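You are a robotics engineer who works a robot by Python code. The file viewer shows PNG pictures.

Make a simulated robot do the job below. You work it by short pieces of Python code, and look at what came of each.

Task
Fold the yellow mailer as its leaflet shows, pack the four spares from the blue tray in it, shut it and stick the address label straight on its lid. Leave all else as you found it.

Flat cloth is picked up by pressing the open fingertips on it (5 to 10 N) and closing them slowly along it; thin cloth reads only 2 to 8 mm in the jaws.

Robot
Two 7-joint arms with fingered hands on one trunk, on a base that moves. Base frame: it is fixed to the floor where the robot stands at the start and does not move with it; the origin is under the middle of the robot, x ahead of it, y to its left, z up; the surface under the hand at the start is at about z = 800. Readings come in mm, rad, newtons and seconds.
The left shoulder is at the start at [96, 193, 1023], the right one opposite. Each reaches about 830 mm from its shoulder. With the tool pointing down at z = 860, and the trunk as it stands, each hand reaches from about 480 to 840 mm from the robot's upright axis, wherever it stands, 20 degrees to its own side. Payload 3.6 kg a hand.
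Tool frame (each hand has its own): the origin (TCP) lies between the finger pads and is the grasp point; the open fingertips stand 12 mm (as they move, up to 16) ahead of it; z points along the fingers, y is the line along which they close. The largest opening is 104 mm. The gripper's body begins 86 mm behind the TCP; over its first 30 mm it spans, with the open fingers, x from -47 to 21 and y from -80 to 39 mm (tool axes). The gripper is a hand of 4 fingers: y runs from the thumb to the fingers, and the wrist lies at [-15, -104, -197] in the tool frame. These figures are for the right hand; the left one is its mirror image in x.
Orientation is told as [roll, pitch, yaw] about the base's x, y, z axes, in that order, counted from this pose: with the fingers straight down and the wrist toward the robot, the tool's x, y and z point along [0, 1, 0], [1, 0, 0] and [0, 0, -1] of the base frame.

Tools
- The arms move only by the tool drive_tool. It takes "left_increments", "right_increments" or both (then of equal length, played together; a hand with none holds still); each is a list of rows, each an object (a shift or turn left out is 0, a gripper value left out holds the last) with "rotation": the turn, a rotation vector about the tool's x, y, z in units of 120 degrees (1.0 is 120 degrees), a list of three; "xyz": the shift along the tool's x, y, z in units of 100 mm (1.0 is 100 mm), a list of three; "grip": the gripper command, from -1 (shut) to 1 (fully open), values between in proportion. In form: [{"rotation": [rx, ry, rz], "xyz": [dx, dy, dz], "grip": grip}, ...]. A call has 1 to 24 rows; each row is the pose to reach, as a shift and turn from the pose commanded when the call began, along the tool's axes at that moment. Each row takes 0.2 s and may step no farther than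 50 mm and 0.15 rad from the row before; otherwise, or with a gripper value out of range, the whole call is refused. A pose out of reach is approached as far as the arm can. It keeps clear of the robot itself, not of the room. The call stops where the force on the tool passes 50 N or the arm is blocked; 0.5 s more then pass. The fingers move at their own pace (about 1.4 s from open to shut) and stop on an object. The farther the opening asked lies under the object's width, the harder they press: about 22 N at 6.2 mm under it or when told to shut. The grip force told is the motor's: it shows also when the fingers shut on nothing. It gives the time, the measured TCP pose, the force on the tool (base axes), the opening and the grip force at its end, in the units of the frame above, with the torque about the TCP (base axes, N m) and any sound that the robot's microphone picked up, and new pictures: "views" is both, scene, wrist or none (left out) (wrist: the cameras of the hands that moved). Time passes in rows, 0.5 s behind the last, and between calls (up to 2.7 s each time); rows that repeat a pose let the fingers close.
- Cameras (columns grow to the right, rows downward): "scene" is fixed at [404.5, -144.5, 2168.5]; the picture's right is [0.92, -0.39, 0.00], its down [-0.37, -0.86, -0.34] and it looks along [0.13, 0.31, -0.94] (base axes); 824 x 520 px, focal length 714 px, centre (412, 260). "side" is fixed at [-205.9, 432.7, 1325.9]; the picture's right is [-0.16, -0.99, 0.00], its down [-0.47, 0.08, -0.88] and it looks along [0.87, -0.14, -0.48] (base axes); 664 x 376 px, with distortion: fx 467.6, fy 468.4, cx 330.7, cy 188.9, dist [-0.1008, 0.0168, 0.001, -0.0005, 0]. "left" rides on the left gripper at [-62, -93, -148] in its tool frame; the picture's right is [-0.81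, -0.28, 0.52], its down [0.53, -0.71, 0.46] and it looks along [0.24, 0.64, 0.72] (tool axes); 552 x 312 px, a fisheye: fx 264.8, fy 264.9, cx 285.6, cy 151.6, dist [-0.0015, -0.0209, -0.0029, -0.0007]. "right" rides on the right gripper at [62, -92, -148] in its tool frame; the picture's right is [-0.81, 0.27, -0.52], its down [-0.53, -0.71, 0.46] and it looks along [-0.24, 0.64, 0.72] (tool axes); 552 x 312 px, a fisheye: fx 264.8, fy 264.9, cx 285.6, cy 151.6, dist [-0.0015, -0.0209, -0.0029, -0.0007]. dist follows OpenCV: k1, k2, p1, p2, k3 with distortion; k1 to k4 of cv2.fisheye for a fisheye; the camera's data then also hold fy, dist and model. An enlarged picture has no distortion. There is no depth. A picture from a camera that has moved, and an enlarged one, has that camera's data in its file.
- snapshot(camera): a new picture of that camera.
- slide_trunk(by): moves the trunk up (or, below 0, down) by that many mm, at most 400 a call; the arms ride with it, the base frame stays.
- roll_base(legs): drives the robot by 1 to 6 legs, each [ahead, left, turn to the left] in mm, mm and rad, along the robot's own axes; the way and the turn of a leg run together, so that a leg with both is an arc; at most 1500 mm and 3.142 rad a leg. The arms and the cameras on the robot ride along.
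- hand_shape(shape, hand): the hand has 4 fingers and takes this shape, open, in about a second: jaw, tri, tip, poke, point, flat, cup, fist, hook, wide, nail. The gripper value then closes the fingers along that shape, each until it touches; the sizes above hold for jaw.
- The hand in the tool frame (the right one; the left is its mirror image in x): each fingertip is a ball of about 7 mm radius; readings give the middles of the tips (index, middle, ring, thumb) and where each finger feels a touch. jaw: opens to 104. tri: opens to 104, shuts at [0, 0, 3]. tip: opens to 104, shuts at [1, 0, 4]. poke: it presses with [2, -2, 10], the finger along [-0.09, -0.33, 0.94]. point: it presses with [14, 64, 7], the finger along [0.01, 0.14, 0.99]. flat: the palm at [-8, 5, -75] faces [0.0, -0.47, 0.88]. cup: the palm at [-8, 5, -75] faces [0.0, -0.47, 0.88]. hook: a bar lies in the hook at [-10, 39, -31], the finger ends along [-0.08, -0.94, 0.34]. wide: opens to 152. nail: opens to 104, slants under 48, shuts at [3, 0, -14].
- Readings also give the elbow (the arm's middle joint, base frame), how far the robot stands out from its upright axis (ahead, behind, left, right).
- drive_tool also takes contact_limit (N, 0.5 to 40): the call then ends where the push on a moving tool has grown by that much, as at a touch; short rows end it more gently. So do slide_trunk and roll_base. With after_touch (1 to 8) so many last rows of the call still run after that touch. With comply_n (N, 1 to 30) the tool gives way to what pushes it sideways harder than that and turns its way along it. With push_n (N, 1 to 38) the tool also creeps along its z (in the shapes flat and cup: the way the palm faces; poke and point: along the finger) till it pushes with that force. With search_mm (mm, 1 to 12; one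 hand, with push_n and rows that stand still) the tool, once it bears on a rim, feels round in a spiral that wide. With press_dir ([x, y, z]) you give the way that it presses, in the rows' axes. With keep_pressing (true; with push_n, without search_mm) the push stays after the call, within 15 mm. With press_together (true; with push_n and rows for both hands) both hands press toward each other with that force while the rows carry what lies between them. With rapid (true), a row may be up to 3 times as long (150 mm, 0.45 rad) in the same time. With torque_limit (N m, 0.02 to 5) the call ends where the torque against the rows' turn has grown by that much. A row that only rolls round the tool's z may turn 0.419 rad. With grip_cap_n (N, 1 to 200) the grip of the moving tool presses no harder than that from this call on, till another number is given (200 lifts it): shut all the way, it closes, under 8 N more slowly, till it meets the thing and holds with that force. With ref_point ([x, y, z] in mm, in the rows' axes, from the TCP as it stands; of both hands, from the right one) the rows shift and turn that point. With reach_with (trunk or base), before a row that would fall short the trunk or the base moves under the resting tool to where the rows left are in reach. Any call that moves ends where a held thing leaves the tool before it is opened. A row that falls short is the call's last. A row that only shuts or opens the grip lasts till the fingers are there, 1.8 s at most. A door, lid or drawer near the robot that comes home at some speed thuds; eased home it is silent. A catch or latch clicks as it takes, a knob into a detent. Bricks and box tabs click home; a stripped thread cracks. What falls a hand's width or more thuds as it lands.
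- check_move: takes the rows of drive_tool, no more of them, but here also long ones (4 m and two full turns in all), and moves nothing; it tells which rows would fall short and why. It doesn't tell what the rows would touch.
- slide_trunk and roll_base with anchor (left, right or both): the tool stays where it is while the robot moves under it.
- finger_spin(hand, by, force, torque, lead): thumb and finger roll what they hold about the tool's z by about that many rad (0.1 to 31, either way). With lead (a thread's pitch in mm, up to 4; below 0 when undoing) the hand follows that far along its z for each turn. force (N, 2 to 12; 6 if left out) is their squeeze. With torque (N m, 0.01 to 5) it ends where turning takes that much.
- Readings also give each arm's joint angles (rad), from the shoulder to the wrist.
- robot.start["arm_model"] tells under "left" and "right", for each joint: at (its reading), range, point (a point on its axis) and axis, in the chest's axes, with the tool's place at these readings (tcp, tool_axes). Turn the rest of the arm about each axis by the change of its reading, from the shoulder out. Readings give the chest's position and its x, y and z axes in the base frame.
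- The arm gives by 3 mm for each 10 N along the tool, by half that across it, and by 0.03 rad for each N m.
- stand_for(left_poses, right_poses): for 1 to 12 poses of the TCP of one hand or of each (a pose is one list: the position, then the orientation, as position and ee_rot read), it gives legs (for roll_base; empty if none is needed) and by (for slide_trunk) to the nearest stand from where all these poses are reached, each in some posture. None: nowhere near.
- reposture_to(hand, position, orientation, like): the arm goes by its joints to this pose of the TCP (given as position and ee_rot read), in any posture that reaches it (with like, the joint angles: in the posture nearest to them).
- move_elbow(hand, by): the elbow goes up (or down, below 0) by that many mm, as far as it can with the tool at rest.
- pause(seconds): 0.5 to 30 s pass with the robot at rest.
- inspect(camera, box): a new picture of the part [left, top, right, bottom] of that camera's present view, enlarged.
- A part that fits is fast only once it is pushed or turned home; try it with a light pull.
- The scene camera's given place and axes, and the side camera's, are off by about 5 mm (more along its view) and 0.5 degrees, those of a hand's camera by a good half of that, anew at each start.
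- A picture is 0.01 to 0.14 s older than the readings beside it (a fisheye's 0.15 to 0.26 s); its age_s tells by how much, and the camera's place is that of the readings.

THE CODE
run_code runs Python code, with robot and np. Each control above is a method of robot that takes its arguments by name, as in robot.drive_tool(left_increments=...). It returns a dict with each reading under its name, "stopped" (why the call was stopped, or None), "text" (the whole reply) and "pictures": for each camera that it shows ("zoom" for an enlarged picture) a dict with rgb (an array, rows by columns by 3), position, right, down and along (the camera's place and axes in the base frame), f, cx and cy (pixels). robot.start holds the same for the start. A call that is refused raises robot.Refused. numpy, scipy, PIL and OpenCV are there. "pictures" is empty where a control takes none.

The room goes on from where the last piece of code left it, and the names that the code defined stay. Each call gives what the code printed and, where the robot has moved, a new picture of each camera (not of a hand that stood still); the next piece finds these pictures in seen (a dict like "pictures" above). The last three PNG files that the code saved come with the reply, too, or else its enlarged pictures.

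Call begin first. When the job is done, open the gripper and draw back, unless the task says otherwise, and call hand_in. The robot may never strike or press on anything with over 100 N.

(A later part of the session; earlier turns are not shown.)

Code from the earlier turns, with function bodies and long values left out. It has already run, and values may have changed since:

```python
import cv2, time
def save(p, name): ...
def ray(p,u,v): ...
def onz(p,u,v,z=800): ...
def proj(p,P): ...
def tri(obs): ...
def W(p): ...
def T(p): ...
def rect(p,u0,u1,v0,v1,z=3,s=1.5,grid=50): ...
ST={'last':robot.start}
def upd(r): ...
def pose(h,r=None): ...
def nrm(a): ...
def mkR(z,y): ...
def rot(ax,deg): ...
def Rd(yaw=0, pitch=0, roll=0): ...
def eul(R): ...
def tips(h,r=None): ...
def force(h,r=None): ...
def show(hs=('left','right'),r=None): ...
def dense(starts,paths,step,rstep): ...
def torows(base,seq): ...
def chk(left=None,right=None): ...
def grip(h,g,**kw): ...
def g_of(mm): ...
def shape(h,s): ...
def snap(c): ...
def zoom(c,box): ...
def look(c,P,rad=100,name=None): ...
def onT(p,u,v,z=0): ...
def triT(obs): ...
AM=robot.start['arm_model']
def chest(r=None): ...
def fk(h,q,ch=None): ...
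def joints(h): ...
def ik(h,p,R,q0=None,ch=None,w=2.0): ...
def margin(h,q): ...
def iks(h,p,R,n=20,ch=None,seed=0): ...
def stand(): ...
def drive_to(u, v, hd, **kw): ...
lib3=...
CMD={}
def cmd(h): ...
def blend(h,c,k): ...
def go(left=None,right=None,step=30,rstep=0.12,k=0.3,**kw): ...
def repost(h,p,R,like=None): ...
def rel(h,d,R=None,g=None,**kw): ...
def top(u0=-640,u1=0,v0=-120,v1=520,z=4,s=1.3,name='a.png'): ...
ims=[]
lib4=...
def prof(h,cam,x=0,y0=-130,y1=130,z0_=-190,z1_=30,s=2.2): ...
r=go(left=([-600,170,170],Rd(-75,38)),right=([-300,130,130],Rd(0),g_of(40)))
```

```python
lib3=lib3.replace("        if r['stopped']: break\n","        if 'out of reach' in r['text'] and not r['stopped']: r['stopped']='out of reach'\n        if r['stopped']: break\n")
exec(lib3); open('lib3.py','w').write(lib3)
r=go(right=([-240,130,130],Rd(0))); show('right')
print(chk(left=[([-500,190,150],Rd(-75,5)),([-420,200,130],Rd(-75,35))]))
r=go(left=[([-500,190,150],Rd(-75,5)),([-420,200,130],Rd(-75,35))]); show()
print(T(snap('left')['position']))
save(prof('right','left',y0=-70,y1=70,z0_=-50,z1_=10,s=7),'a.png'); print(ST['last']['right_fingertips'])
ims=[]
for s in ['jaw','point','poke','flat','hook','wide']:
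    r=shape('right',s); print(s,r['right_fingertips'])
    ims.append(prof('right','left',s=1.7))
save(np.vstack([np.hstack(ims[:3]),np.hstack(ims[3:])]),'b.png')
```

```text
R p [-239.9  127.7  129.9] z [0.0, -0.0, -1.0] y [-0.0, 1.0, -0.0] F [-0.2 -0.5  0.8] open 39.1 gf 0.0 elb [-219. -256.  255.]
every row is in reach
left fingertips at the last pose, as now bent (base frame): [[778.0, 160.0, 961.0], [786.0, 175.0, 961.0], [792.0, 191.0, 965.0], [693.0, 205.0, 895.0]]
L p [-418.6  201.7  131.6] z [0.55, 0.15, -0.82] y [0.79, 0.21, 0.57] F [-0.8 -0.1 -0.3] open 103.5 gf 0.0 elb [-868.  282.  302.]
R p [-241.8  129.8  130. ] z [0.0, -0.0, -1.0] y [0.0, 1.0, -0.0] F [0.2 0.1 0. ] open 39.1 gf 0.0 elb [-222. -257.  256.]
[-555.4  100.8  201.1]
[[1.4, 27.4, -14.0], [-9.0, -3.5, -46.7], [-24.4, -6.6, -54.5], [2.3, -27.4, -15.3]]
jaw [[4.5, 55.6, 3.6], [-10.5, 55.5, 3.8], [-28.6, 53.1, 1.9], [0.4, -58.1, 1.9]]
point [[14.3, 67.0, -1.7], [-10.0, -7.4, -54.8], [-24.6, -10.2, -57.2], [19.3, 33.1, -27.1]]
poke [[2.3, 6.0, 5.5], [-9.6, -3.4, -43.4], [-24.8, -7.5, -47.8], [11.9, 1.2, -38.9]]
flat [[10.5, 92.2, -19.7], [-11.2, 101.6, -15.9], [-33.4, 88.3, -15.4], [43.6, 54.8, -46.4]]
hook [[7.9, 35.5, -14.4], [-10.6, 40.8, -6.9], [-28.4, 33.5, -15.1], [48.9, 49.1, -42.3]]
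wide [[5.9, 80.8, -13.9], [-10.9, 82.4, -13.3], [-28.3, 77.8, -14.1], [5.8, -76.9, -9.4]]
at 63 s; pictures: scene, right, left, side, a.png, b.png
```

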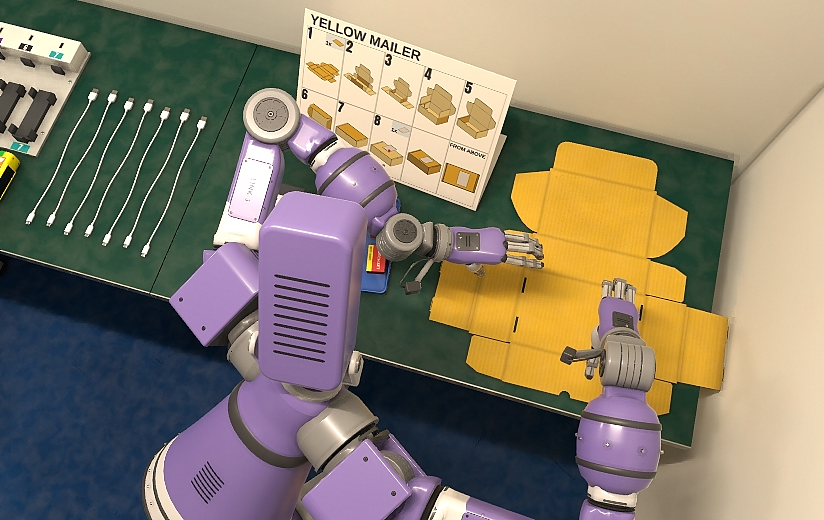

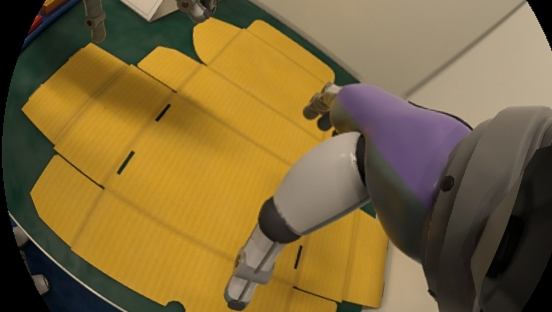

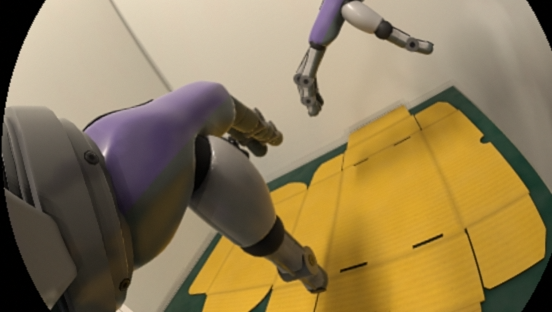

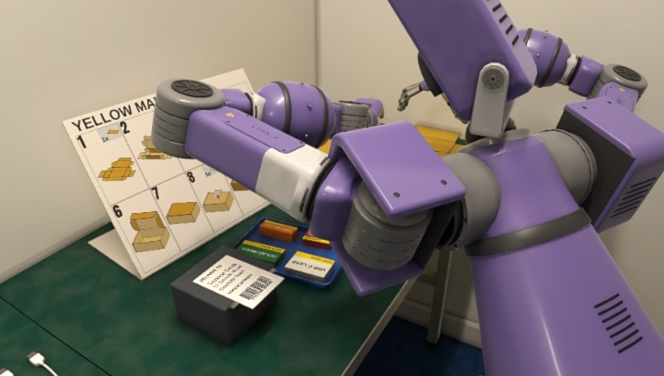

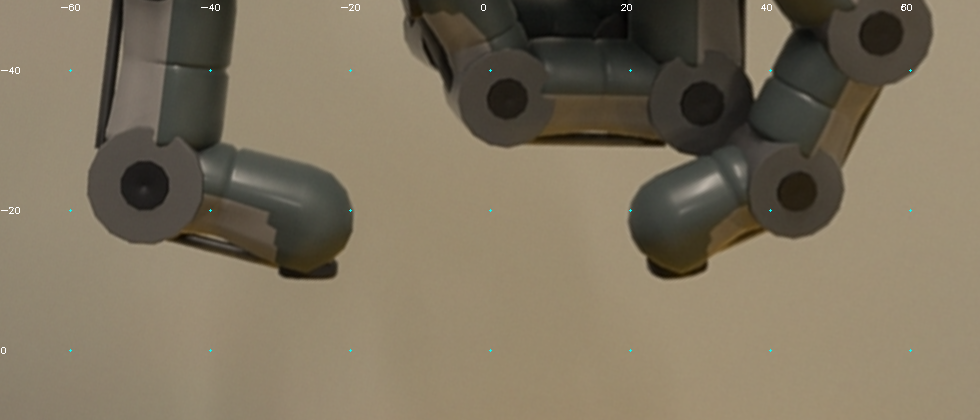

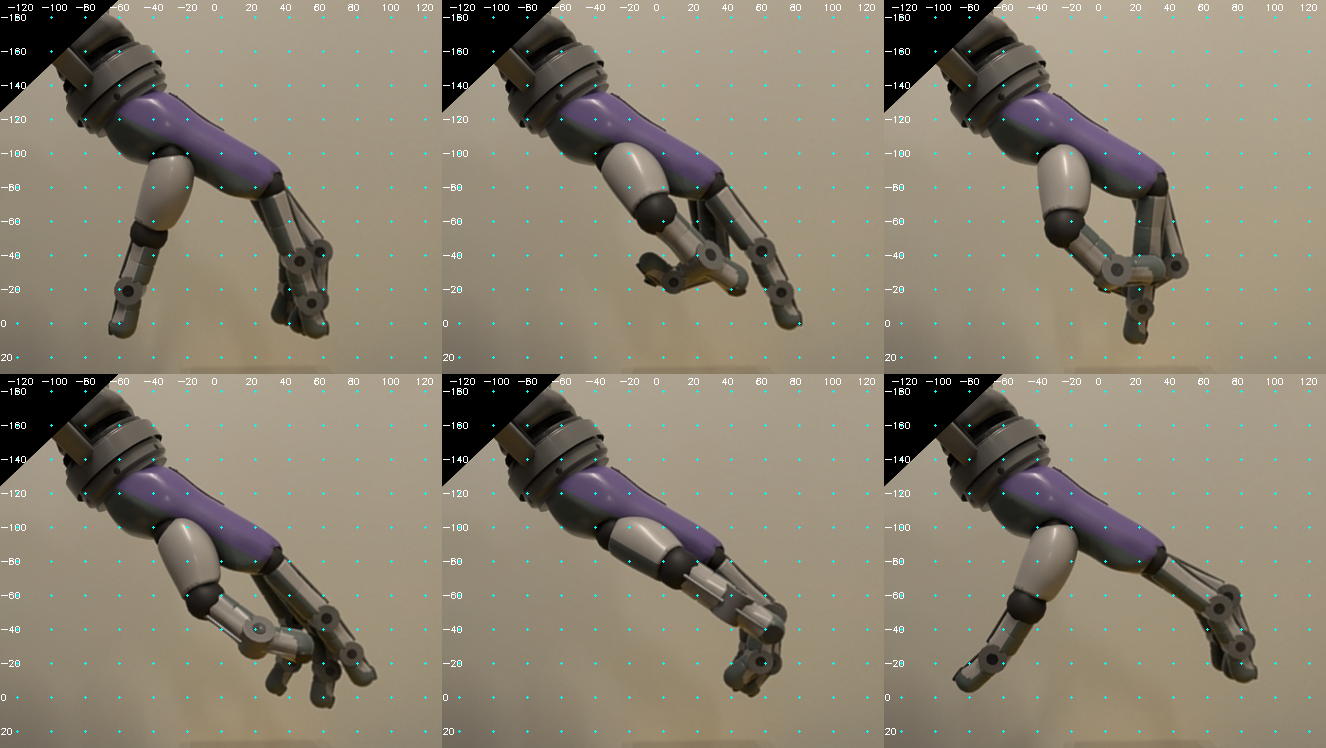

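```python
r=shape('right','nail'); r=grip('right',g_of(46)); print(r['right_fingertips'])
Rs=Rd(0,7)
def at(h,pt_tool,P,R): return np.array(P,float)-R@np.array(pt_tool,float)
th=np.array(r['right_fingertips'][3])
r=go(right=(at('right',th,[-200,12,60],Rs),Rs)); show('right')
r=shape('left','poke')
Rh=Rd(-85,10)
print(chk(left=[([-380,215,100],Rh),([-300,215,40],Rh),([-300,215,10],Rh)]))
r=go(left=[([-380,215,100],Rh),([-300,215,35],Rh)]); show('left')
r=rel('left',[0,0,-30],step=3,contact_limit=3); show('left')
r=rel('left',[0,0,0],push_n=12,keep_pressing=True); show('left'); print(tips('left')[0])
```

```text
[[0.2, 29.5, -14.1], [-9.4, -4.4, -46.6], [-25.8, -6.3, -54.7], [1.0, -31.4, -14.5]]
STOPPED: out of reach
R p [-237.9  119.8  120. ] z [-0.0, 0.02, -1.0] y [0.01, 1.0, 0.02] F [-0.9  0.  -0.3] open 46.6 gf 0.0 elb [-219. -263.  230.]
  > right hand out of reach, approached as far as the arm can: row 1 (row 1: joint 7 at its end (1 is at the shoulder); short by 11.0 mm and 0.017 rad)
left hand would fall short: row 1, 2, 3 (row 1: joint 2 at its end (1 is at the shoulder); short by 16.0 mm and 0.14 rad; another posture of the arm reaches the last pose; with reach_with the robot looks for a place from which the rows are in reach)
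left fingertips at the last pose, as now bent (base frame): [[843.0, 115.0, 806.0], [833.0, 134.0, 852.0], [838.0, 150.0, 858.0], [826.0, 116.0, 848.0]]
STOPPED: out of reach
L p [-390.9  211.   108.2] z [0.3, 0.05, -0.95] y [0.94, 0.13, 0.3] F [ 0.3  1.1 -0.3] open 0.0 gf 0.0 elb [-825.  290.  264.]
  > left hand out of reach, approached as far as the arm can: row 4 (row 4: joint 2 at its end (1 is at the shoulder); short by 17.0 mm and 0.14 rad)
L p [-392.3  210.5   79.1] z [0.3, 0.05, -0.95] y [0.94, 0.13, 0.3] F [-0.2 -0.   0.9] open 0.0 gf 0.0 elb [-827.  292.  246.]
L p [-394.2  210.8   74.4] z [0.3, 0.05, -0.95] y [0.94, 0.13, 0.3] F [ 0.4 -0.2  0.4] open 0.0 gf 0.1 elb [-826.  296.  243.]
[-395.3  207.8   72.3]
at 72 s; pictures: scene, right, left, side
```

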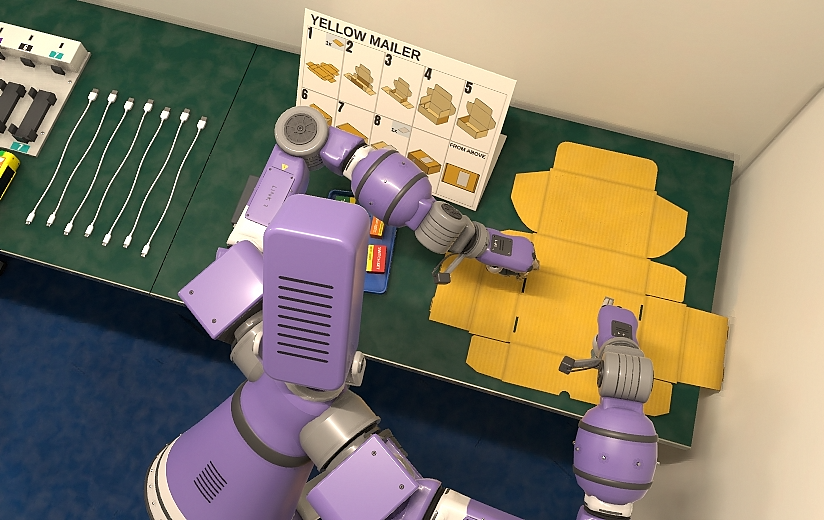

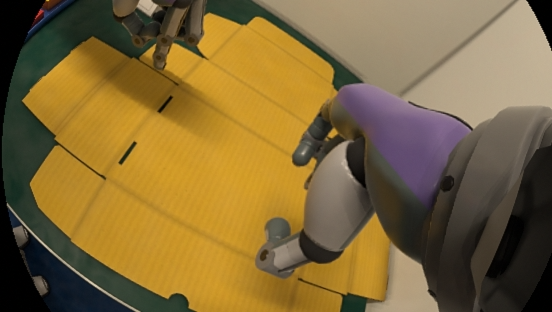

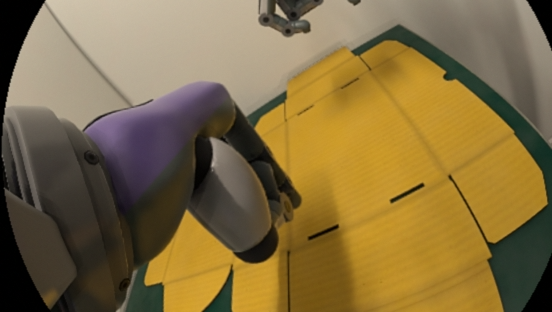

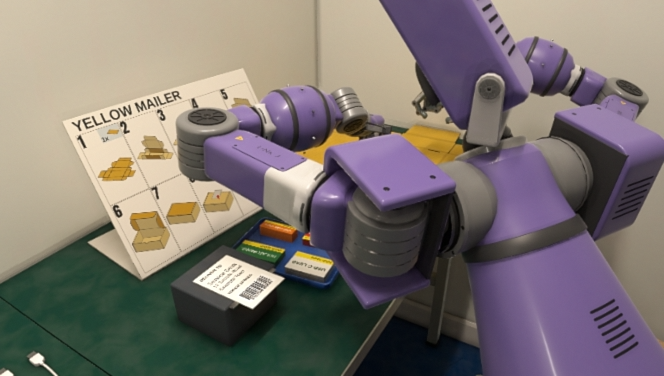

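```python
np.set_printoptions(precision=2, suppress=True, linewidth=160)
def must(r):
    if r['stopped']: show(r=r); raise SystemExit('halt: '+str(r['stopped']))
    return r
def mv(**kw): return must(go(**kw))
def posts(h,p,R,n=30,ch=None):
    rg=np.array(AM[h]['range']); mid=rg.mean(1); out=[]
    for q in iks(h,p,R,n,ch):
        for it in range(6):
            m=margin(h,q); q0=q+0.5*np.sign(mid-q)*np.clip(0.7-m,0,1)
            q2,e=ik(h,np.array(p,float),R,q0,ch,w=1.0)
            if e<2: q=q2
        if all(np.abs(q-o).max()>0.6 for o in out): out.append(q)
    for q in sorted(out,key=lambda q:-margin(h,q).min()):
        print('  ',q,'marg %.2f'%margin(h,q).min(),'elb',fk(h,q,ch)[2][3].round(0))
    return sorted(out,key=lambda q:-margin(h,q).min())
print(joints('left'),joints('right'), chest())
print('L'); qL=posts('left',[-300,215,14],Rh)
print('L60'); posts('left',[-300,215,14],Rd(-60,10))
print('R'); qR=posts('right',[-200,42,12],Rs)
print('R-20'); posts('right',[-200,42,12],Rd(-20,7));
```

```text
[-0.77  2.56  1.48  2.01  0.99 -0.77  0.88] [ 2.34  1.2  -1.35  1.88 -1.51  1.21 -3.  ] (array([-699.42, -134.79,  217.6 ]), array([[ 0.43, -0.84,  0.33],
       [ 0.66,  0.55,  0.51],
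       [-0.61,  0.  ,  0.79]]))
L
   [ 2.43  0.21 -1.89  1.52  1.32 -0.57  0.65] marg 0.54 elb [-716.  261.  259.]
   [ 1.68  0.05 -0.85  1.52  0.76 -1.29  0.14] marg 0.46 elb [-696.  213.   59.]
   [ 2.1   0.24 -1.45  1.52 -2.03  0.89 -2.68] marg 0.33 elb [-723.  267.  170.]
   [ 2.85 -0.11 -2.53  1.52  0.09  0.02  2.45] marg 0.03 elb [-665.  178.  365.]
   [ 1.47 -0.22 -0.48  1.52 -2.7   1.51  2.97] marg 0.03 elb [-655.  138.   16.]
L60
   [ 2.39  0.14 -1.81  1.6   0.92 -0.98  1.29] marg 0.54 elb [-695.  252.  248.]
   [ 2.07  0.15 -1.43  1.6  -2.41  1.22 -2.1 ] marg 0.45 elb [-699.  254.  161.]
   [ 1.76  0.05 -1.06  1.6   0.48 -1.42  0.75] marg 0.45 elb [-687.  218.   79.]
R
   [ 0.84  1.07  0.14  2.01  1.38 -1.32 -0.2 ] marg 0.51 elb [-269. -331.   66.]
   [-0.53  1.59  1.14  2.01  1.68 -0.77 -0.18] marg 0.51 elb [-250. -368.  207.]
   [ 0.43  1.72  0.09  2.01  1.8  -0.63 -0.22] marg 0.51 elb [-250. -363.  246.]
   [ 0.98  0.69  0.31  2.01 -1.99  1.71  2.82] marg 0.18 elb [-302. -256.   -8.]
   [ 2.67 -0.23  2.06  2.01 -1.24 -1.57 -2.34] marg 0.17 elb [-412.   37.  326.]
   [ 2.66 -0.24  2.05  2.01  1.91  1.58  0.81] marg 0.17 elb [-413.   39.  324.]
   [ 0.28  2.41 -0.3   2.01 -2.35 -0.31 -2.  ] marg 0.16 elb [-290. -253.  406.]
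   [-0.39  1.59  1.01  2.01 -1.45  0.77  2.96] marg 0.04 elb [-250. -368.  208.]
   [ 1.9   1.55 -1.28  2.01 -1.47  0.79  2.97] marg 0.04 elb [-250. -368.  202.]
R-20
   [-0.48  1.58  1.1   2.17 -1.94  0.84 -2.63] marg 0.34 elb [-252. -372.  205.]
   [ 0.45  2.09 -0.15  2.17 -2.04  0.32 -2.22] marg 0.34 elb [-268. -326.  347.]
   [ 1.24  1.56 -0.61  2.17 -1.94  0.85 -2.63] marg 0.34 elb [-252. -372.  202.]
   [ 0.03  1.58  0.58  2.17  1.2  -0.83  0.52] marg 0.34 elb [-252. -371.  207.]
   [ 0.82  0.96  0.18  2.17  1.03 -1.43  0.2 ] marg 0.34 elb [-282. -320.   38.]
   [-0.57  1.58  1.19  2.17  1.2  -0.84  0.51] marg 0.34 elb [-252. -372.  205.]
   [ 0.44  2.1  -0.15  2.17  1.1  -0.32  0.93] marg 0.34 elb [-269. -325.  349.]
   [ 2.15  1.56 -1.53  2.17 -1.94  0.84 -2.63] marg 0.34 elb [-252. -372.  204.]
   [ 0.71  1.37  0.03  2.17 -1.98  1.04 -2.73] marg 0.27 elb [-256. -367.  145.]
   [ 0.37  2.33 -0.24  2.17  0.36 -0.13  1.8 ] marg 0.24 elb [-288. -281.  398.]
   [ 1.03  0.43  0.4   2.17 -2.42  1.89  2.97] marg 0.04 elb [-343. -198.  -45.]
   [ 2.66 -0.37  2.04  2.17 -1.03 -1.44 -2.11] marg 0.03 elb [-452.   54.  319.]
   [ 2.66 -0.37  2.04  2.17  2.11  1.44  1.03] marg 0.03 elb [-452.   54.  319.]
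at 72 s; pictures: none, as the robot has not moved
```

```python
mv(left=[([-450,190,200],Rd(-75,15)),([-620,190,260],Rd(-65,0)),([-850,190,300],Rd(-45,0))]); show('left'); print(joints('left'))
mv(right=([-300,60,260],Rd(-30))); show('right'); print(joints('right'))
print('L'); qL=posts('left',*pose('left'))
print('R'); qR=posts('right',*pose('right'))
```

```text
L p [-847.02  192.22  298.7 ] z [-0.0, -0.0, -1.0] y [0.71, 0.7, -0.0] F [-0.11 -0.34  0.2 ] open 0.0 gf 0.1 elb [-1095.   172.   262.]
[ 0.13  1.68  1.86  2.16  2.14 -2.01  0.71]
R p [-298.69   62.61  261.2 ] z [0.0, 0.0, -1.0] y [0.5, 0.87, 0.0] F [-0.41  0.18 -0.3 ] open 46.6 gf 0.1 elb [-229. -246.  291.]
[ 2.7   1.09 -1.23  2.02 -1.54  1.75 -2.26]
L
   [ 1.63  2.01  0.09  2.17  2.28 -1.62  0.41] marg 0.35 elb [-1139.    58.   308.]
   [ 1.6   1.93  0.17  2.17 -0.89  1.69 -2.67] marg 0.32 elb [-1136.    81.   297.]
   [ 0.51  1.67  1.44  2.17  2.14 -1.97  0.68] marg 0.04 elb [-1102.   164.   265.]
   [ 0.5   1.67  1.45  2.17 -1.    1.97 -2.46] marg 0.04 elb [-1102.   164.   265.]
R
   [ 0.09  2.05  1.28  2.02 -1.39  1.5  -2.28] marg 0.49 elb [-254. -288.  344.]
   [-0.17  2.03  1.59  2.02  1.68 -1.62  0.87] marg 0.39 elb [-240. -270.  319.]
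   [ 0.52  2.2   0.71  2.02  1.93 -1.21  0.78] marg 0.37 elb [-301. -317.  401.]
   [ 0.56  2.23  0.66  2.02 -1.19  1.18 -2.38] marg 0.34 elb [-308. -320.  408.]
   [ 2.6   1.06 -1.09  2.02 -1.57  1.81 -2.26] marg 0.20 elb [-225. -237.  283.]
   [ 2.54  1.05 -1.02  2.02  1.55 -1.85  0.89] marg 0.16 elb [-223. -230.  276.]
at 78 s; pictures: scene, right, left, side
```

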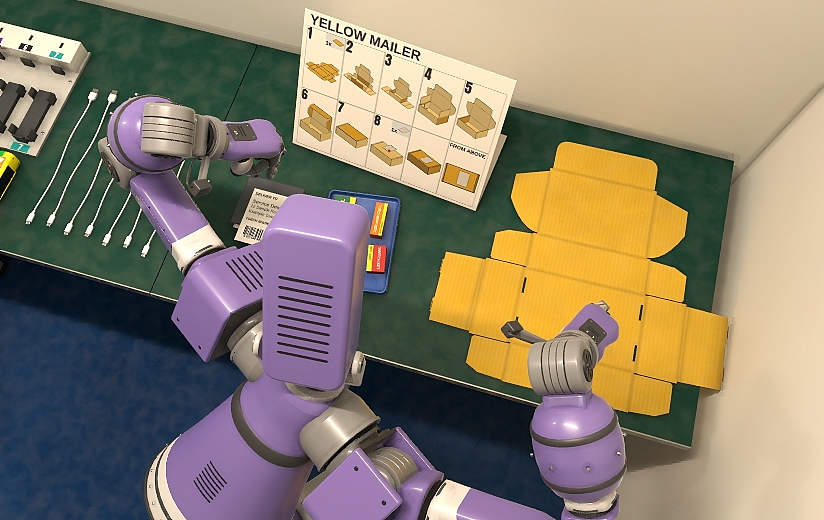

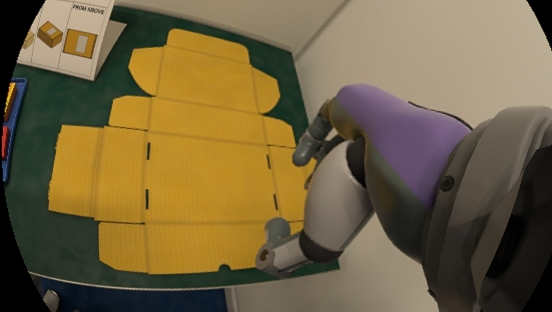

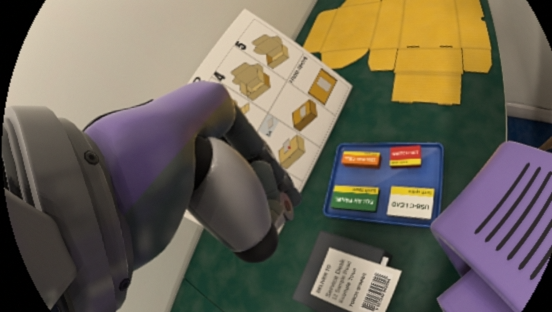

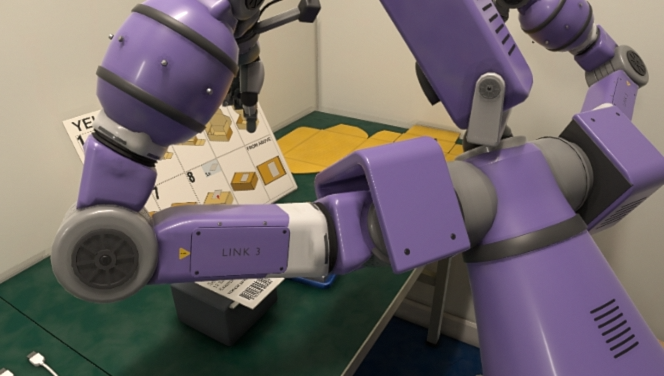

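```python
def jpath(h,qa,qb,n=7):
    for t in np.linspace(0,1,n):
        P,Q,pts=fk(h,qa+(qb-qa)*t); print('  tcp',P.round(0),'elb',pts[3].round(0),'wr',pts[5].round(0))
pl,Rl=np.array([-600,150,200.]),Rd(-65,0)
ql,e=ik('left',pl,Rl,[2.6,0.8,-1.4,2.2,1.5,-1.4,0.8],w=1); print(ql,e); jpath('left',joints('left'),ql)
pr,Rr_=np.array([-230,150,260.]),Rd(0,40)
qa,e=ik('right',pr,Rr_,joints('right'),w=1); print(qa,e)
qb=qa+[0,0,0,0,np.pi,-2*qa[5],np.pi]; print(qb); jpath('right',qa,qb)
qa=joints('right'); qb=qa+[0,0,0,0,np.pi,-2*qa[5],np.pi]; print(qb); jpath('right',qa,qb)
```

```text
[ 2.73  0.9  -1.27  2.38  1.75 -1.45  1.04] 0.0024533139749407314
  tcp [-846.  191.  299.] elb [-1094.   175.   262.] wr [-931.  130.  496.]
  tcp [-843.  212.  277.] elb [-1108.   163.   227.] wr [-946.  154.  467.]
  tcp [-814.  228.  253.] elb [-1099.   177.   187.] wr [-943.  186.  431.]
  tcp [-756.  228.  240.] elb [-1065.   211.   167.] wr [-904.  210.  407.]
  tcp [-686.  205.  237.] elb [-1016.   251.   183.] wr [-835.  206.  404.]
  tcp [-628.  167.  227.] elb [-969.  274.  238.] wr [-759.  169.  407.]
  tcp [-600.  150.  200.] elb [-939.  265.  319.] wr [-701.  119.  397.]
[ 2.07  1.35 -0.92  1.99 -1.57  0.7  -2.97] 6.155932062341276
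[ 2.07  1.35 -0.92  1.99  1.57 -0.7   0.17]
  tcp [-232.  151.  260.] elb [-228. -313.  210.] wr [-223.  -56.  344.]
  tcp [-313.  148.  342.] elb [-228. -313.  210.] wr [-223.  -56.  344.]
  tcp [-303.  130.  437.] elb [-228. -313.  210.] wr [-223.  -57.  344.]
  tcp [-225.  125.  474.] elb [-228. -313.  210.] wr [-223.  -57.  344.]
  tcp [-156.  141.  425.] elb [-228. -313.  210.] wr [-223.  -57.  344.]
  tcp [-157.  157.  332.] elb [-228. -313.  210.] wr [-223.  -57.  344.]
  tcp [-232.  151.  260.] elb [-228. -313.  210.] wr [-223.  -57.  344.]
[ 2.7   1.09 -1.23  2.02  1.61 -1.75  0.88]
  tcp [-298.   63.  261.] elb [-228. -248.  293.] wr [-337.  -36.  458.]
  tcp [-460.  105.  336.] elb [-228. -248.  293.] wr [-337.  -36.  458.]
  tcp [-510.  102.  496.] elb [-228. -248.  293.] wr [-337.  -36.  458.]
  tcp [-411.  123.  598.] elb [-228. -248.  293.] wr [-337.  -36.  458.]
  tcp [-285.  164.  543.] elb [-228. -248.  293.] wr [-337.  -36.  458.]
  tcp [-250.  157.  387.] elb [-228. -248.  293.] wr [-337.  -36.  458.]
  tcp [-298.   63.  261.] elb [-228. -248.  293.] wr [-337.  -36.  458.]
at 78 s; pictures: none, as the robot has not moved
```

```python
r=repost('left',pl,Rl,ql); show('left'); print(joints('left'))
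mv(right=([-250,170,270],Rd(-15,50))); qa=joints('right'); print(qa)
qb=qa+[0,0,0,0,np.pi,-2*qa[5],np.pi]
r=repost('right',*pose('right'),qb); show('right'); print(joints('right'))
```

```text
L p [-600.37  150.4   199.2 ] z [0.0, 0.0, -1.0] y [0.91, 0.42, 0.0] F [ 0.15  0.13 -0.6 ] open 0.0 gf 0.1 elb [-939.  265.  314.]
[ 2.71  0.9  -1.25  2.39  1.74 -1.46  1.04]
[ 2.25  1.35 -1.18  2.23 -2.38  0.71 -2.15]
R p [-250.48  170.58  269.8 ] z [0.2, 0.74, -0.64] y [0.16, 0.62, 0.76] F [0.89 0.34 0.  ] open 46.7 gf 0.1 elb [-226. -311.  223.]
[ 2.24  1.35 -1.19  2.23  0.74 -0.7   1.  ]
at 90 s; pictures: scene, right, left, side
```

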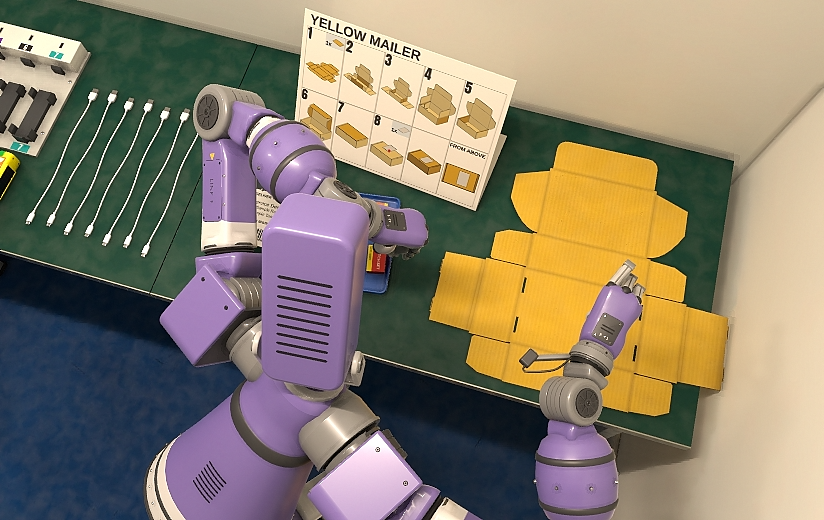

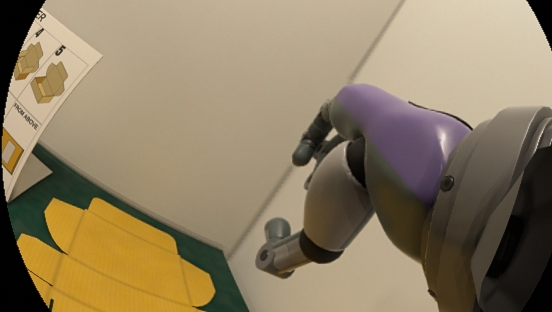

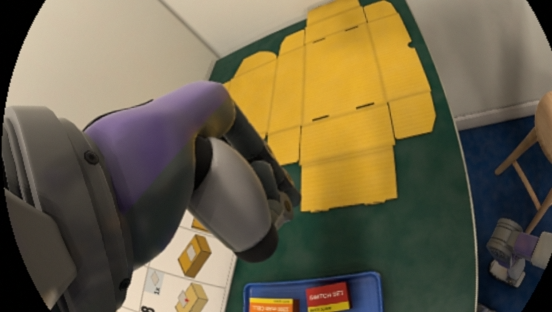

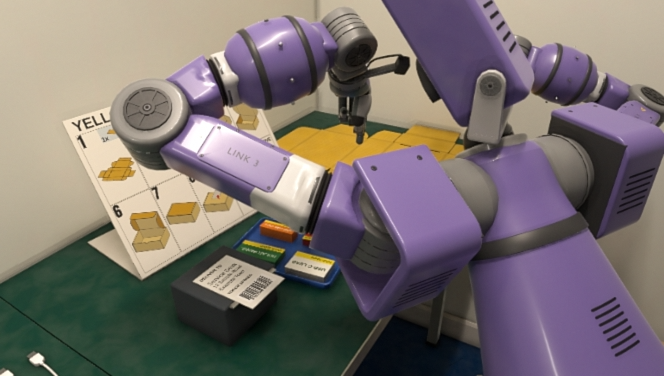

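```python
Rh=Rd(-80,10)
mv(right=[([-220,80,160],Rd(0,15)),(at('right',th,[-200,12,45],Rs),Rs)]); show('right'); print(joints('right'))
mv(left=[([-400,200,130],Rh),([-310,215,35],Rh)]); show('left'); print(joints('left'))
r=rel('left',[0,0,-30],step=3,contact_limit=3); show('left')
r=rel('left',[0,0,0],push_n=12,keep_pressing=True); show('left'); print(tips('left')[0])
r=rel('right',[0,0,-25])
r=rel('right',[0,0,-16],step=1.5,contact_limit=2); show(); print(tips('right')[[0,3]])
```

```text
R p [-200.55   42.9    35.7 ] z [0.0, 0.12, -0.99] y [-0.0, 0.99, 0.12] F [ 0.74 -0.43  0.3 ] open 46.7 gf 0.0 elb [-250. -365.  212.]
[ 2.02  1.54 -1.35  2.    1.7  -0.84 -0.17]
L p [-309.79  214.34   31.4 ] z [0.17, 0.03, -0.99] y [0.97, 0.18, 0.17] F [-1.09 -0.24 -0.7 ] open 0.0 gf 0.0 elb [-729.  273.  197.]
[ 2.17  0.27 -1.52  1.59  1.06 -0.92  0.66]
STOPPED: stopped in row 10 (left hand): the force on the tool changed by as much as was asked; the commanded pose now lies on the row's line, as far along as the tool got
L p [-309.78  214.48   14.1 ] z [0.17, 0.03, -0.99] y [0.97, 0.18, 0.17] F [ 0.26 -0.95  0.9 ] open 0.0 gf 0.0 elb [-730.  270.  184.]
  > left_touch: [[-4.9, 4.5, 11.6], -, -, -]
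L p [-310.21  214.39   13.9 ] z [0.18, 0.03, -0.98] y [0.97, 0.18, 0.18] F [ 0.82 -0.37  6.6 ] open 0.0 gf 0.1 elb [-733.  272.  181.]
  > left_touch: [[-5.0, 5.2, 11.1], -, -, -]
[-308.36  212.87   10.94]
STOPPED: stopped in row 11 (right hand): the force on the tool changed by as much as was asked; the commanded pose now lies on the row's line, as far along as the tool got
L p [-310.42  213.7    13.3 ] z [0.18, 0.03, -0.98] y [0.97, 0.18, 0.18] F [ 3.34  0.66 11.3 ] open 0.0 gf 0.1 elb [-734.  270.  183.]
R p [-199.33   42.99   -4.1 ] z [0.0, 0.12, -0.99] y [-0.0, 0.99, 0.12] F [-0.84 -0.55 -1.  ] open 46.3 gf 0.0 elb [-247. -363.  206.]
  > left_touch: [[-4.9, 4.0, 11.2], -, -, -]
[[-199.61   70.52   13.54]
 [-200.27   10.04    6.4 ]]
at 102 s; pictures: scene, right, left, side
```

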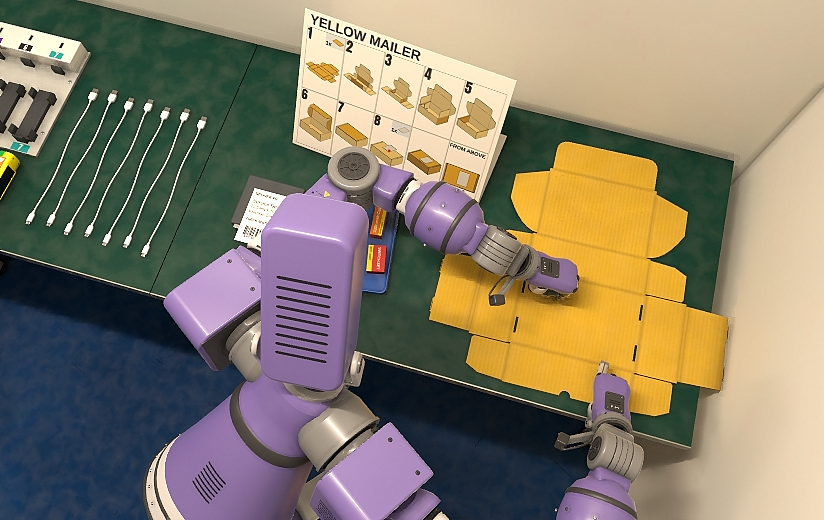

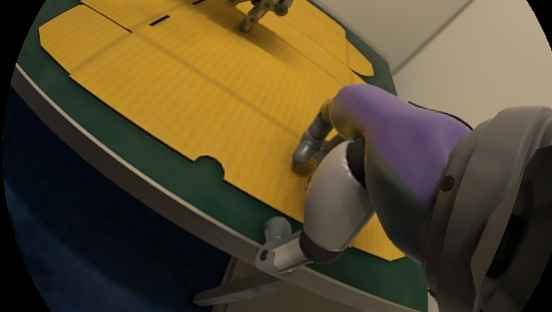

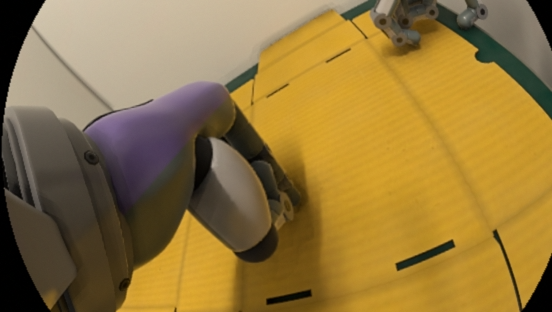

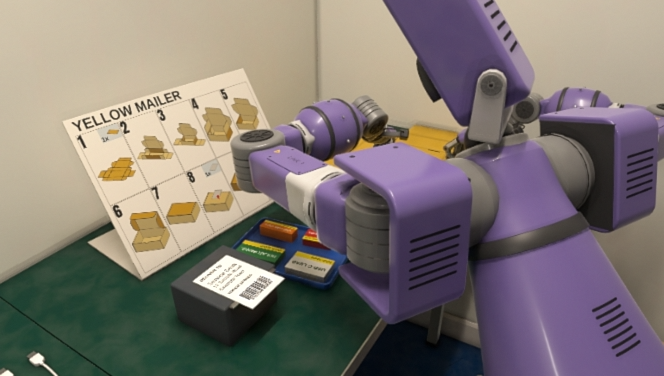

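```python
def mf(h,s=0.6):
    r=upd(robot.pause(seconds=s)); return force(h)
def lk(c,P,rad=40): return look(c,P,rad)['rgb']
ims=[]
for d in [10,4,4,4]:
    r=rel('right',[0,d,0],step=1.5,push_n=2); show('right'); print(tips('right')[3], mf('right'))
    ims.append(lk('left',[-200,25,8],35))
    if abs(force('right')[1])>4: break
save(np.hstack([cv2.resize(i,(400,400)) for i in ims]),'a.png')
```

```text
R p [-200.53   54.27   -3.6 ] z [0.0, 0.12, -0.99] y [-0.0, 0.99, 0.12] F [-0.16 -0.91  2.5 ] open 46.3 gf 0.1 elb [-245. -356.  206.]
  > left_touch: [[-5.4, 3.8, 10.2], -, -, -]
  > right_touch: [-, -, -, [-2.3, -33.6, -6.8]]
[-202.17   21.79    7.97] [-1.03  0.32  0.5 ]
R p [-200.02   55.85   -2.6 ] z [-0.0, 0.12, -0.99] y [0.0, 0.99, 0.12] F [ 0.15 -5.56  2.5 ] open 47.6 gf 0.1 elb [-244. -353.  202.]
  > left_touch: [[-5.2, 3.6, 11.9], -, -, -]
  > right_touch: [-, -, -, [-1.6, -27.8, -6.6]]
[-200.71   22.23    8.15] [ 0.86 -6.91  2.6 ]
at 107 s; pictures: scene, right, side, a.png
```

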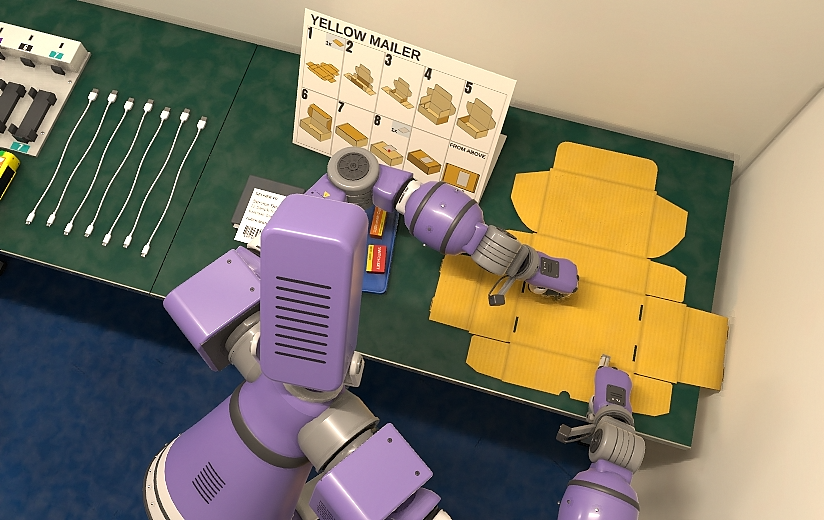

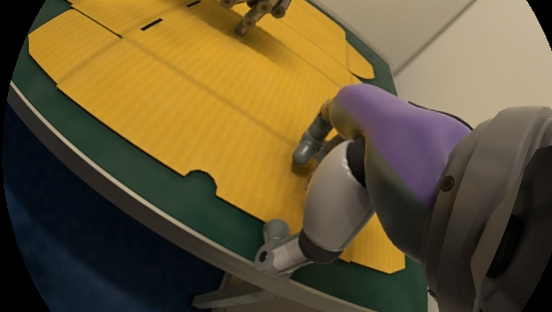

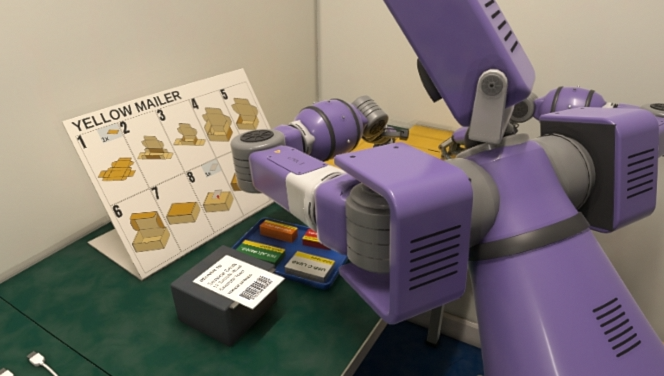

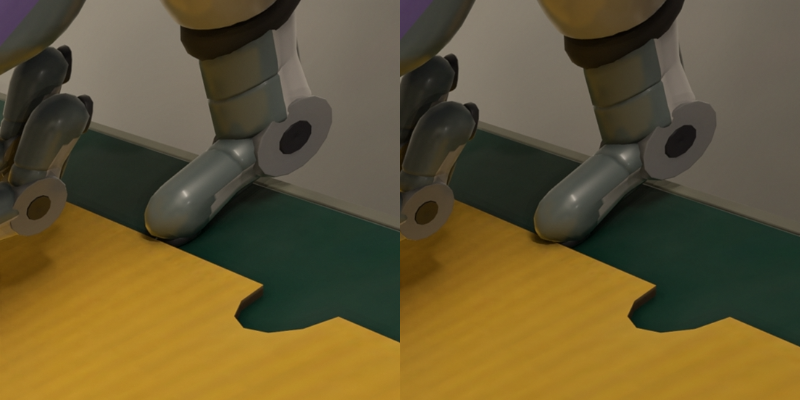

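```python
def pd(h,d): return (nrm(d)@cmd(h)[1]).tolist()
r=rel('right',[0,0,12],step=1.5,push_n=6,press_dir=pd('right',[0,1,0])); show('right'); print(tips('right')[3], mf('right'))
look('left',[-200,40,15],60,'a.png');
```

```text
R p [-199.19   55.63    8.2 ] z [-0.0, 0.12, -0.99] y [-0.0, 0.99, 0.12] F [ 1.05 -3.66 -1.4 ] open 45.8 gf 0.1 elb [-240. -355.  204.]
  > left_touch: [[-4.6, 4.4, 10.7], -, -, -]
  > right_touch: [-, -, -, [-2.9, -25.1, -6.0]]
[-200.11   24.43   20.45] [ 0.57 -4.18 -0.7 ]
at 109 s; pictures: scene, right, side, a.png
```

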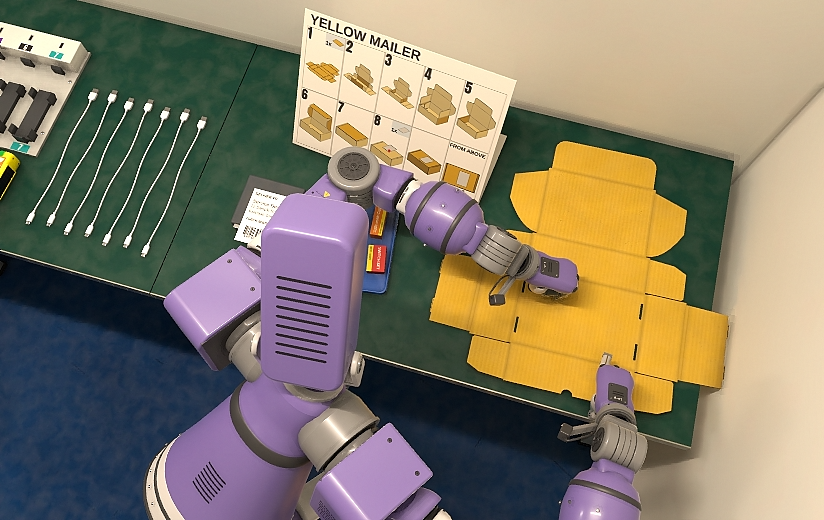

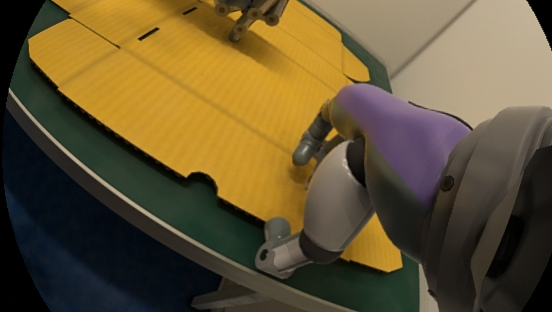

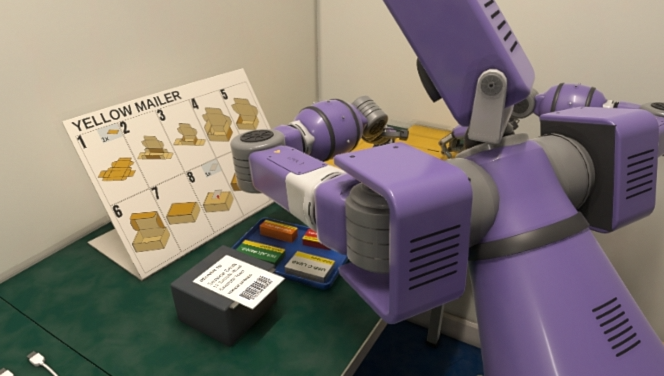

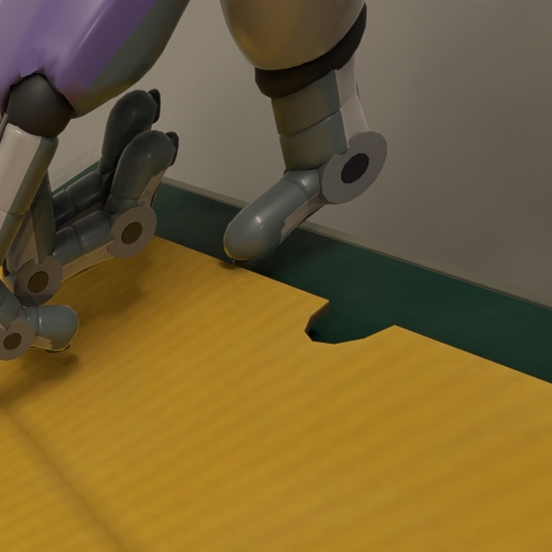

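```python
def arcd(t0,t1,r=77):
    t0,t1=np.radians([t0,t1]); return np.array([0,r*(np.cos(t0)-np.cos(t1)),r*(np.sin(t1)-np.sin(t0))])
ims=[]
for t0,t1 in [(9,25),(25,42)]:
    p,R=cmd('right'); tm=np.radians((t0+t1)/2)
    r=go(right=[(p+arcd(t0,t),R) for t in np.linspace(t0,t1,9)[1:]],push_n=3.5,press_dir=pd('right',[0,np.cos(tm*0.6),-np.sin(tm*0.6)])); show('right'); print(tips('right')[3], mf('right'))
    ims.append(lk('left',[-200,60,30],70))
save(np.hstack(ims),'a.png')
```

```text
R p [-199.86   72.11   27.6 ] z [-0.0, 0.12, -0.99] y [-0.0, 0.99, 0.12] F [ 0.05 -0.22 -0.7 ] open 46.2 gf 0.1 elb [-236. -342.  202.]
  > left_touch: [[-5.3, 3.9, 10.2], -, -, -]
[-200.28   40.59   38.27] [ 0.18 -0.37 -0.1 ]
R p [-201.31   88.61   45.9 ] z [-0.0, 0.12, -0.99] y [-0.0, 0.99, 0.12] F [ 0.18 -0.37  0.5 ] open 46.2 gf 0.0 elb [-231. -320.  200.]
  > left_touch: [[-5.2, 5.9, 10.6], -, -, -]
[-201.73   57.09   56.57] [ 0.69 -0.21 -0.9 ]
at 115 s; pictures: scene, right, side, a.png
```

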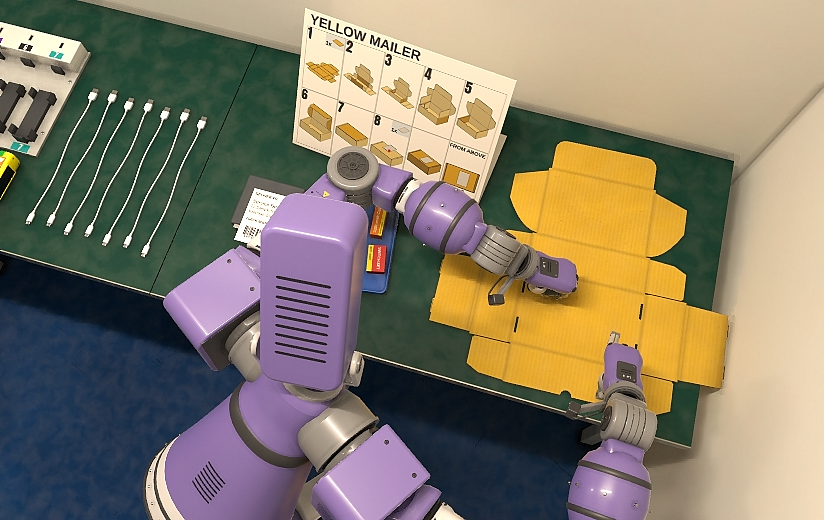

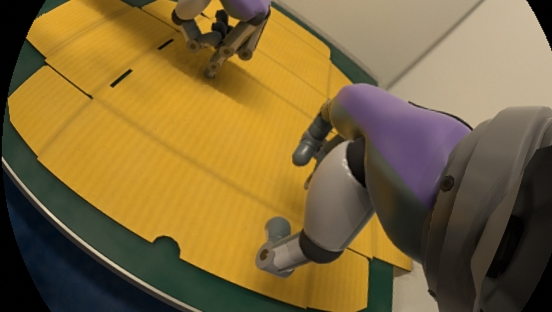

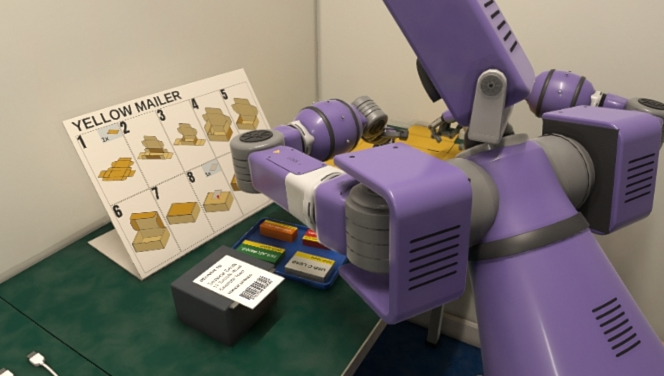

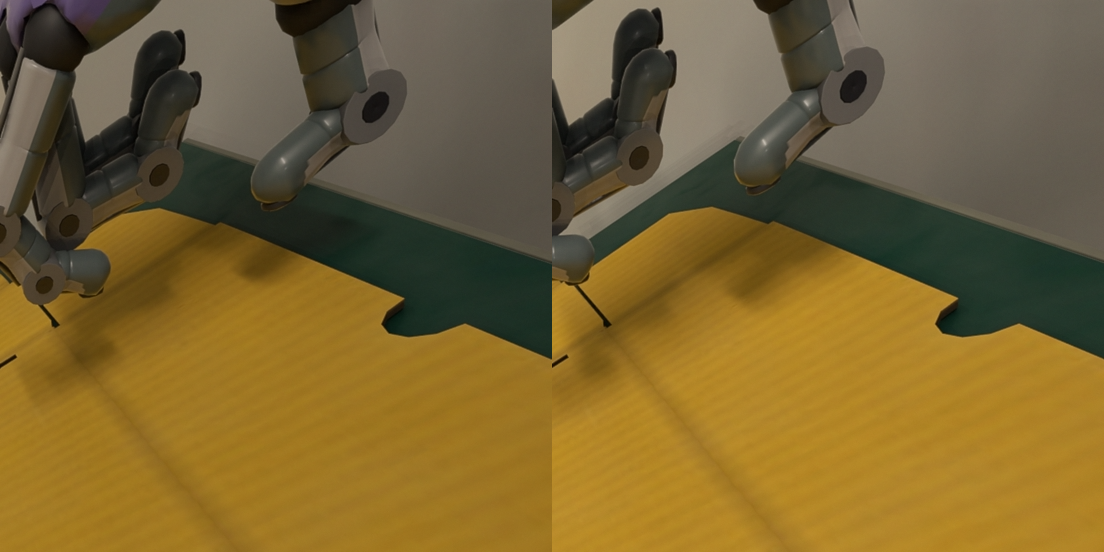

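```python
mv(right=[(at('right',th,[-215,10,50],Rs),Rs),(at('right',th,[-215,14,18],Rs),Rs)])
rel('left',[0,0,15]); mv(left=([-262,205,24],Rh))
r=rel('left',[0,0,-20],step=3,contact_limit=3)
r=rel('left',[0,0,0],push_n=22,keep_pressing=True); show('left')
r=rel('right',[0,0,-16],step=1.5,contact_limit=2); show('right'); print(tips('right')[3])
for d in [8,3,3,3,3]:
    r=rel('right',[0,d,0],step=1.5,push_n=2); f=mf('right'); print(tips('right')[3], f)
    if abs(f[1])>4: break
r=rel('right',[0,1,14],step=1.2,push_n=9,press_dir=pd('right',[0,1,0])); show('right'); print(tips('right')[3], mf('right'))
look('left',[-215,50,15],60,'a.png');
```

```text
L p [-262.64  204.79   13.8 ] z [0.18, 0.03, -0.98] y [0.97, 0.17, 0.18] F [ 0.56 -0.06  9.6 ] open 0.0 gf 0.0 elb [-685.  251.  182.]
  > left_touch: [[-5.3, 3.7, 10.4], -, -, -]
STOPPED: stopped in row 10 (right hand): the force on the tool changed by as much as was asked; the commanded pose now lies on the row's line, as far along as the tool got
R p [-214.9    49.26   -3.4 ] z [-0.0, 0.12, -0.99] y [-0.0, 0.99, 0.12] F [0.31 0.25 1.3 ] open 46.2 gf 0.2 elb [-247. -362.  204.]
  > left_touch: [[-5.0, 3.6, 10.2], -, -, -]
  > right_touch: [-, -, -, [-3.5, -32.5, -6.2]]
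[-215.33   17.74    7.27]
[-215.84   23.54    8.03] [ 0.13 -2.22  0.5 ]
[-215.99   23.56    9.15] [-1.46 -7.39  2.9 ]
R p [-214.63   55.42    8.5 ] z [-0.0, 0.12, -0.99] y [0.0, 0.99, 0.12] F [-0.86 -9.86 -1.8 ] open 45.4 gf 0.1 elb [-245. -352.  203.]
  > left_touch: [[-4.9, 3.8, 10.7], -, -, -]
  > right_touch: [-, -, -, [-1.8, -25.7, -7.3]]
[-215.42   22.85   19.81] [-0.35 -9.06 -1.1 ]
at 129 s; pictures: scene, right, left, side, a.png
```

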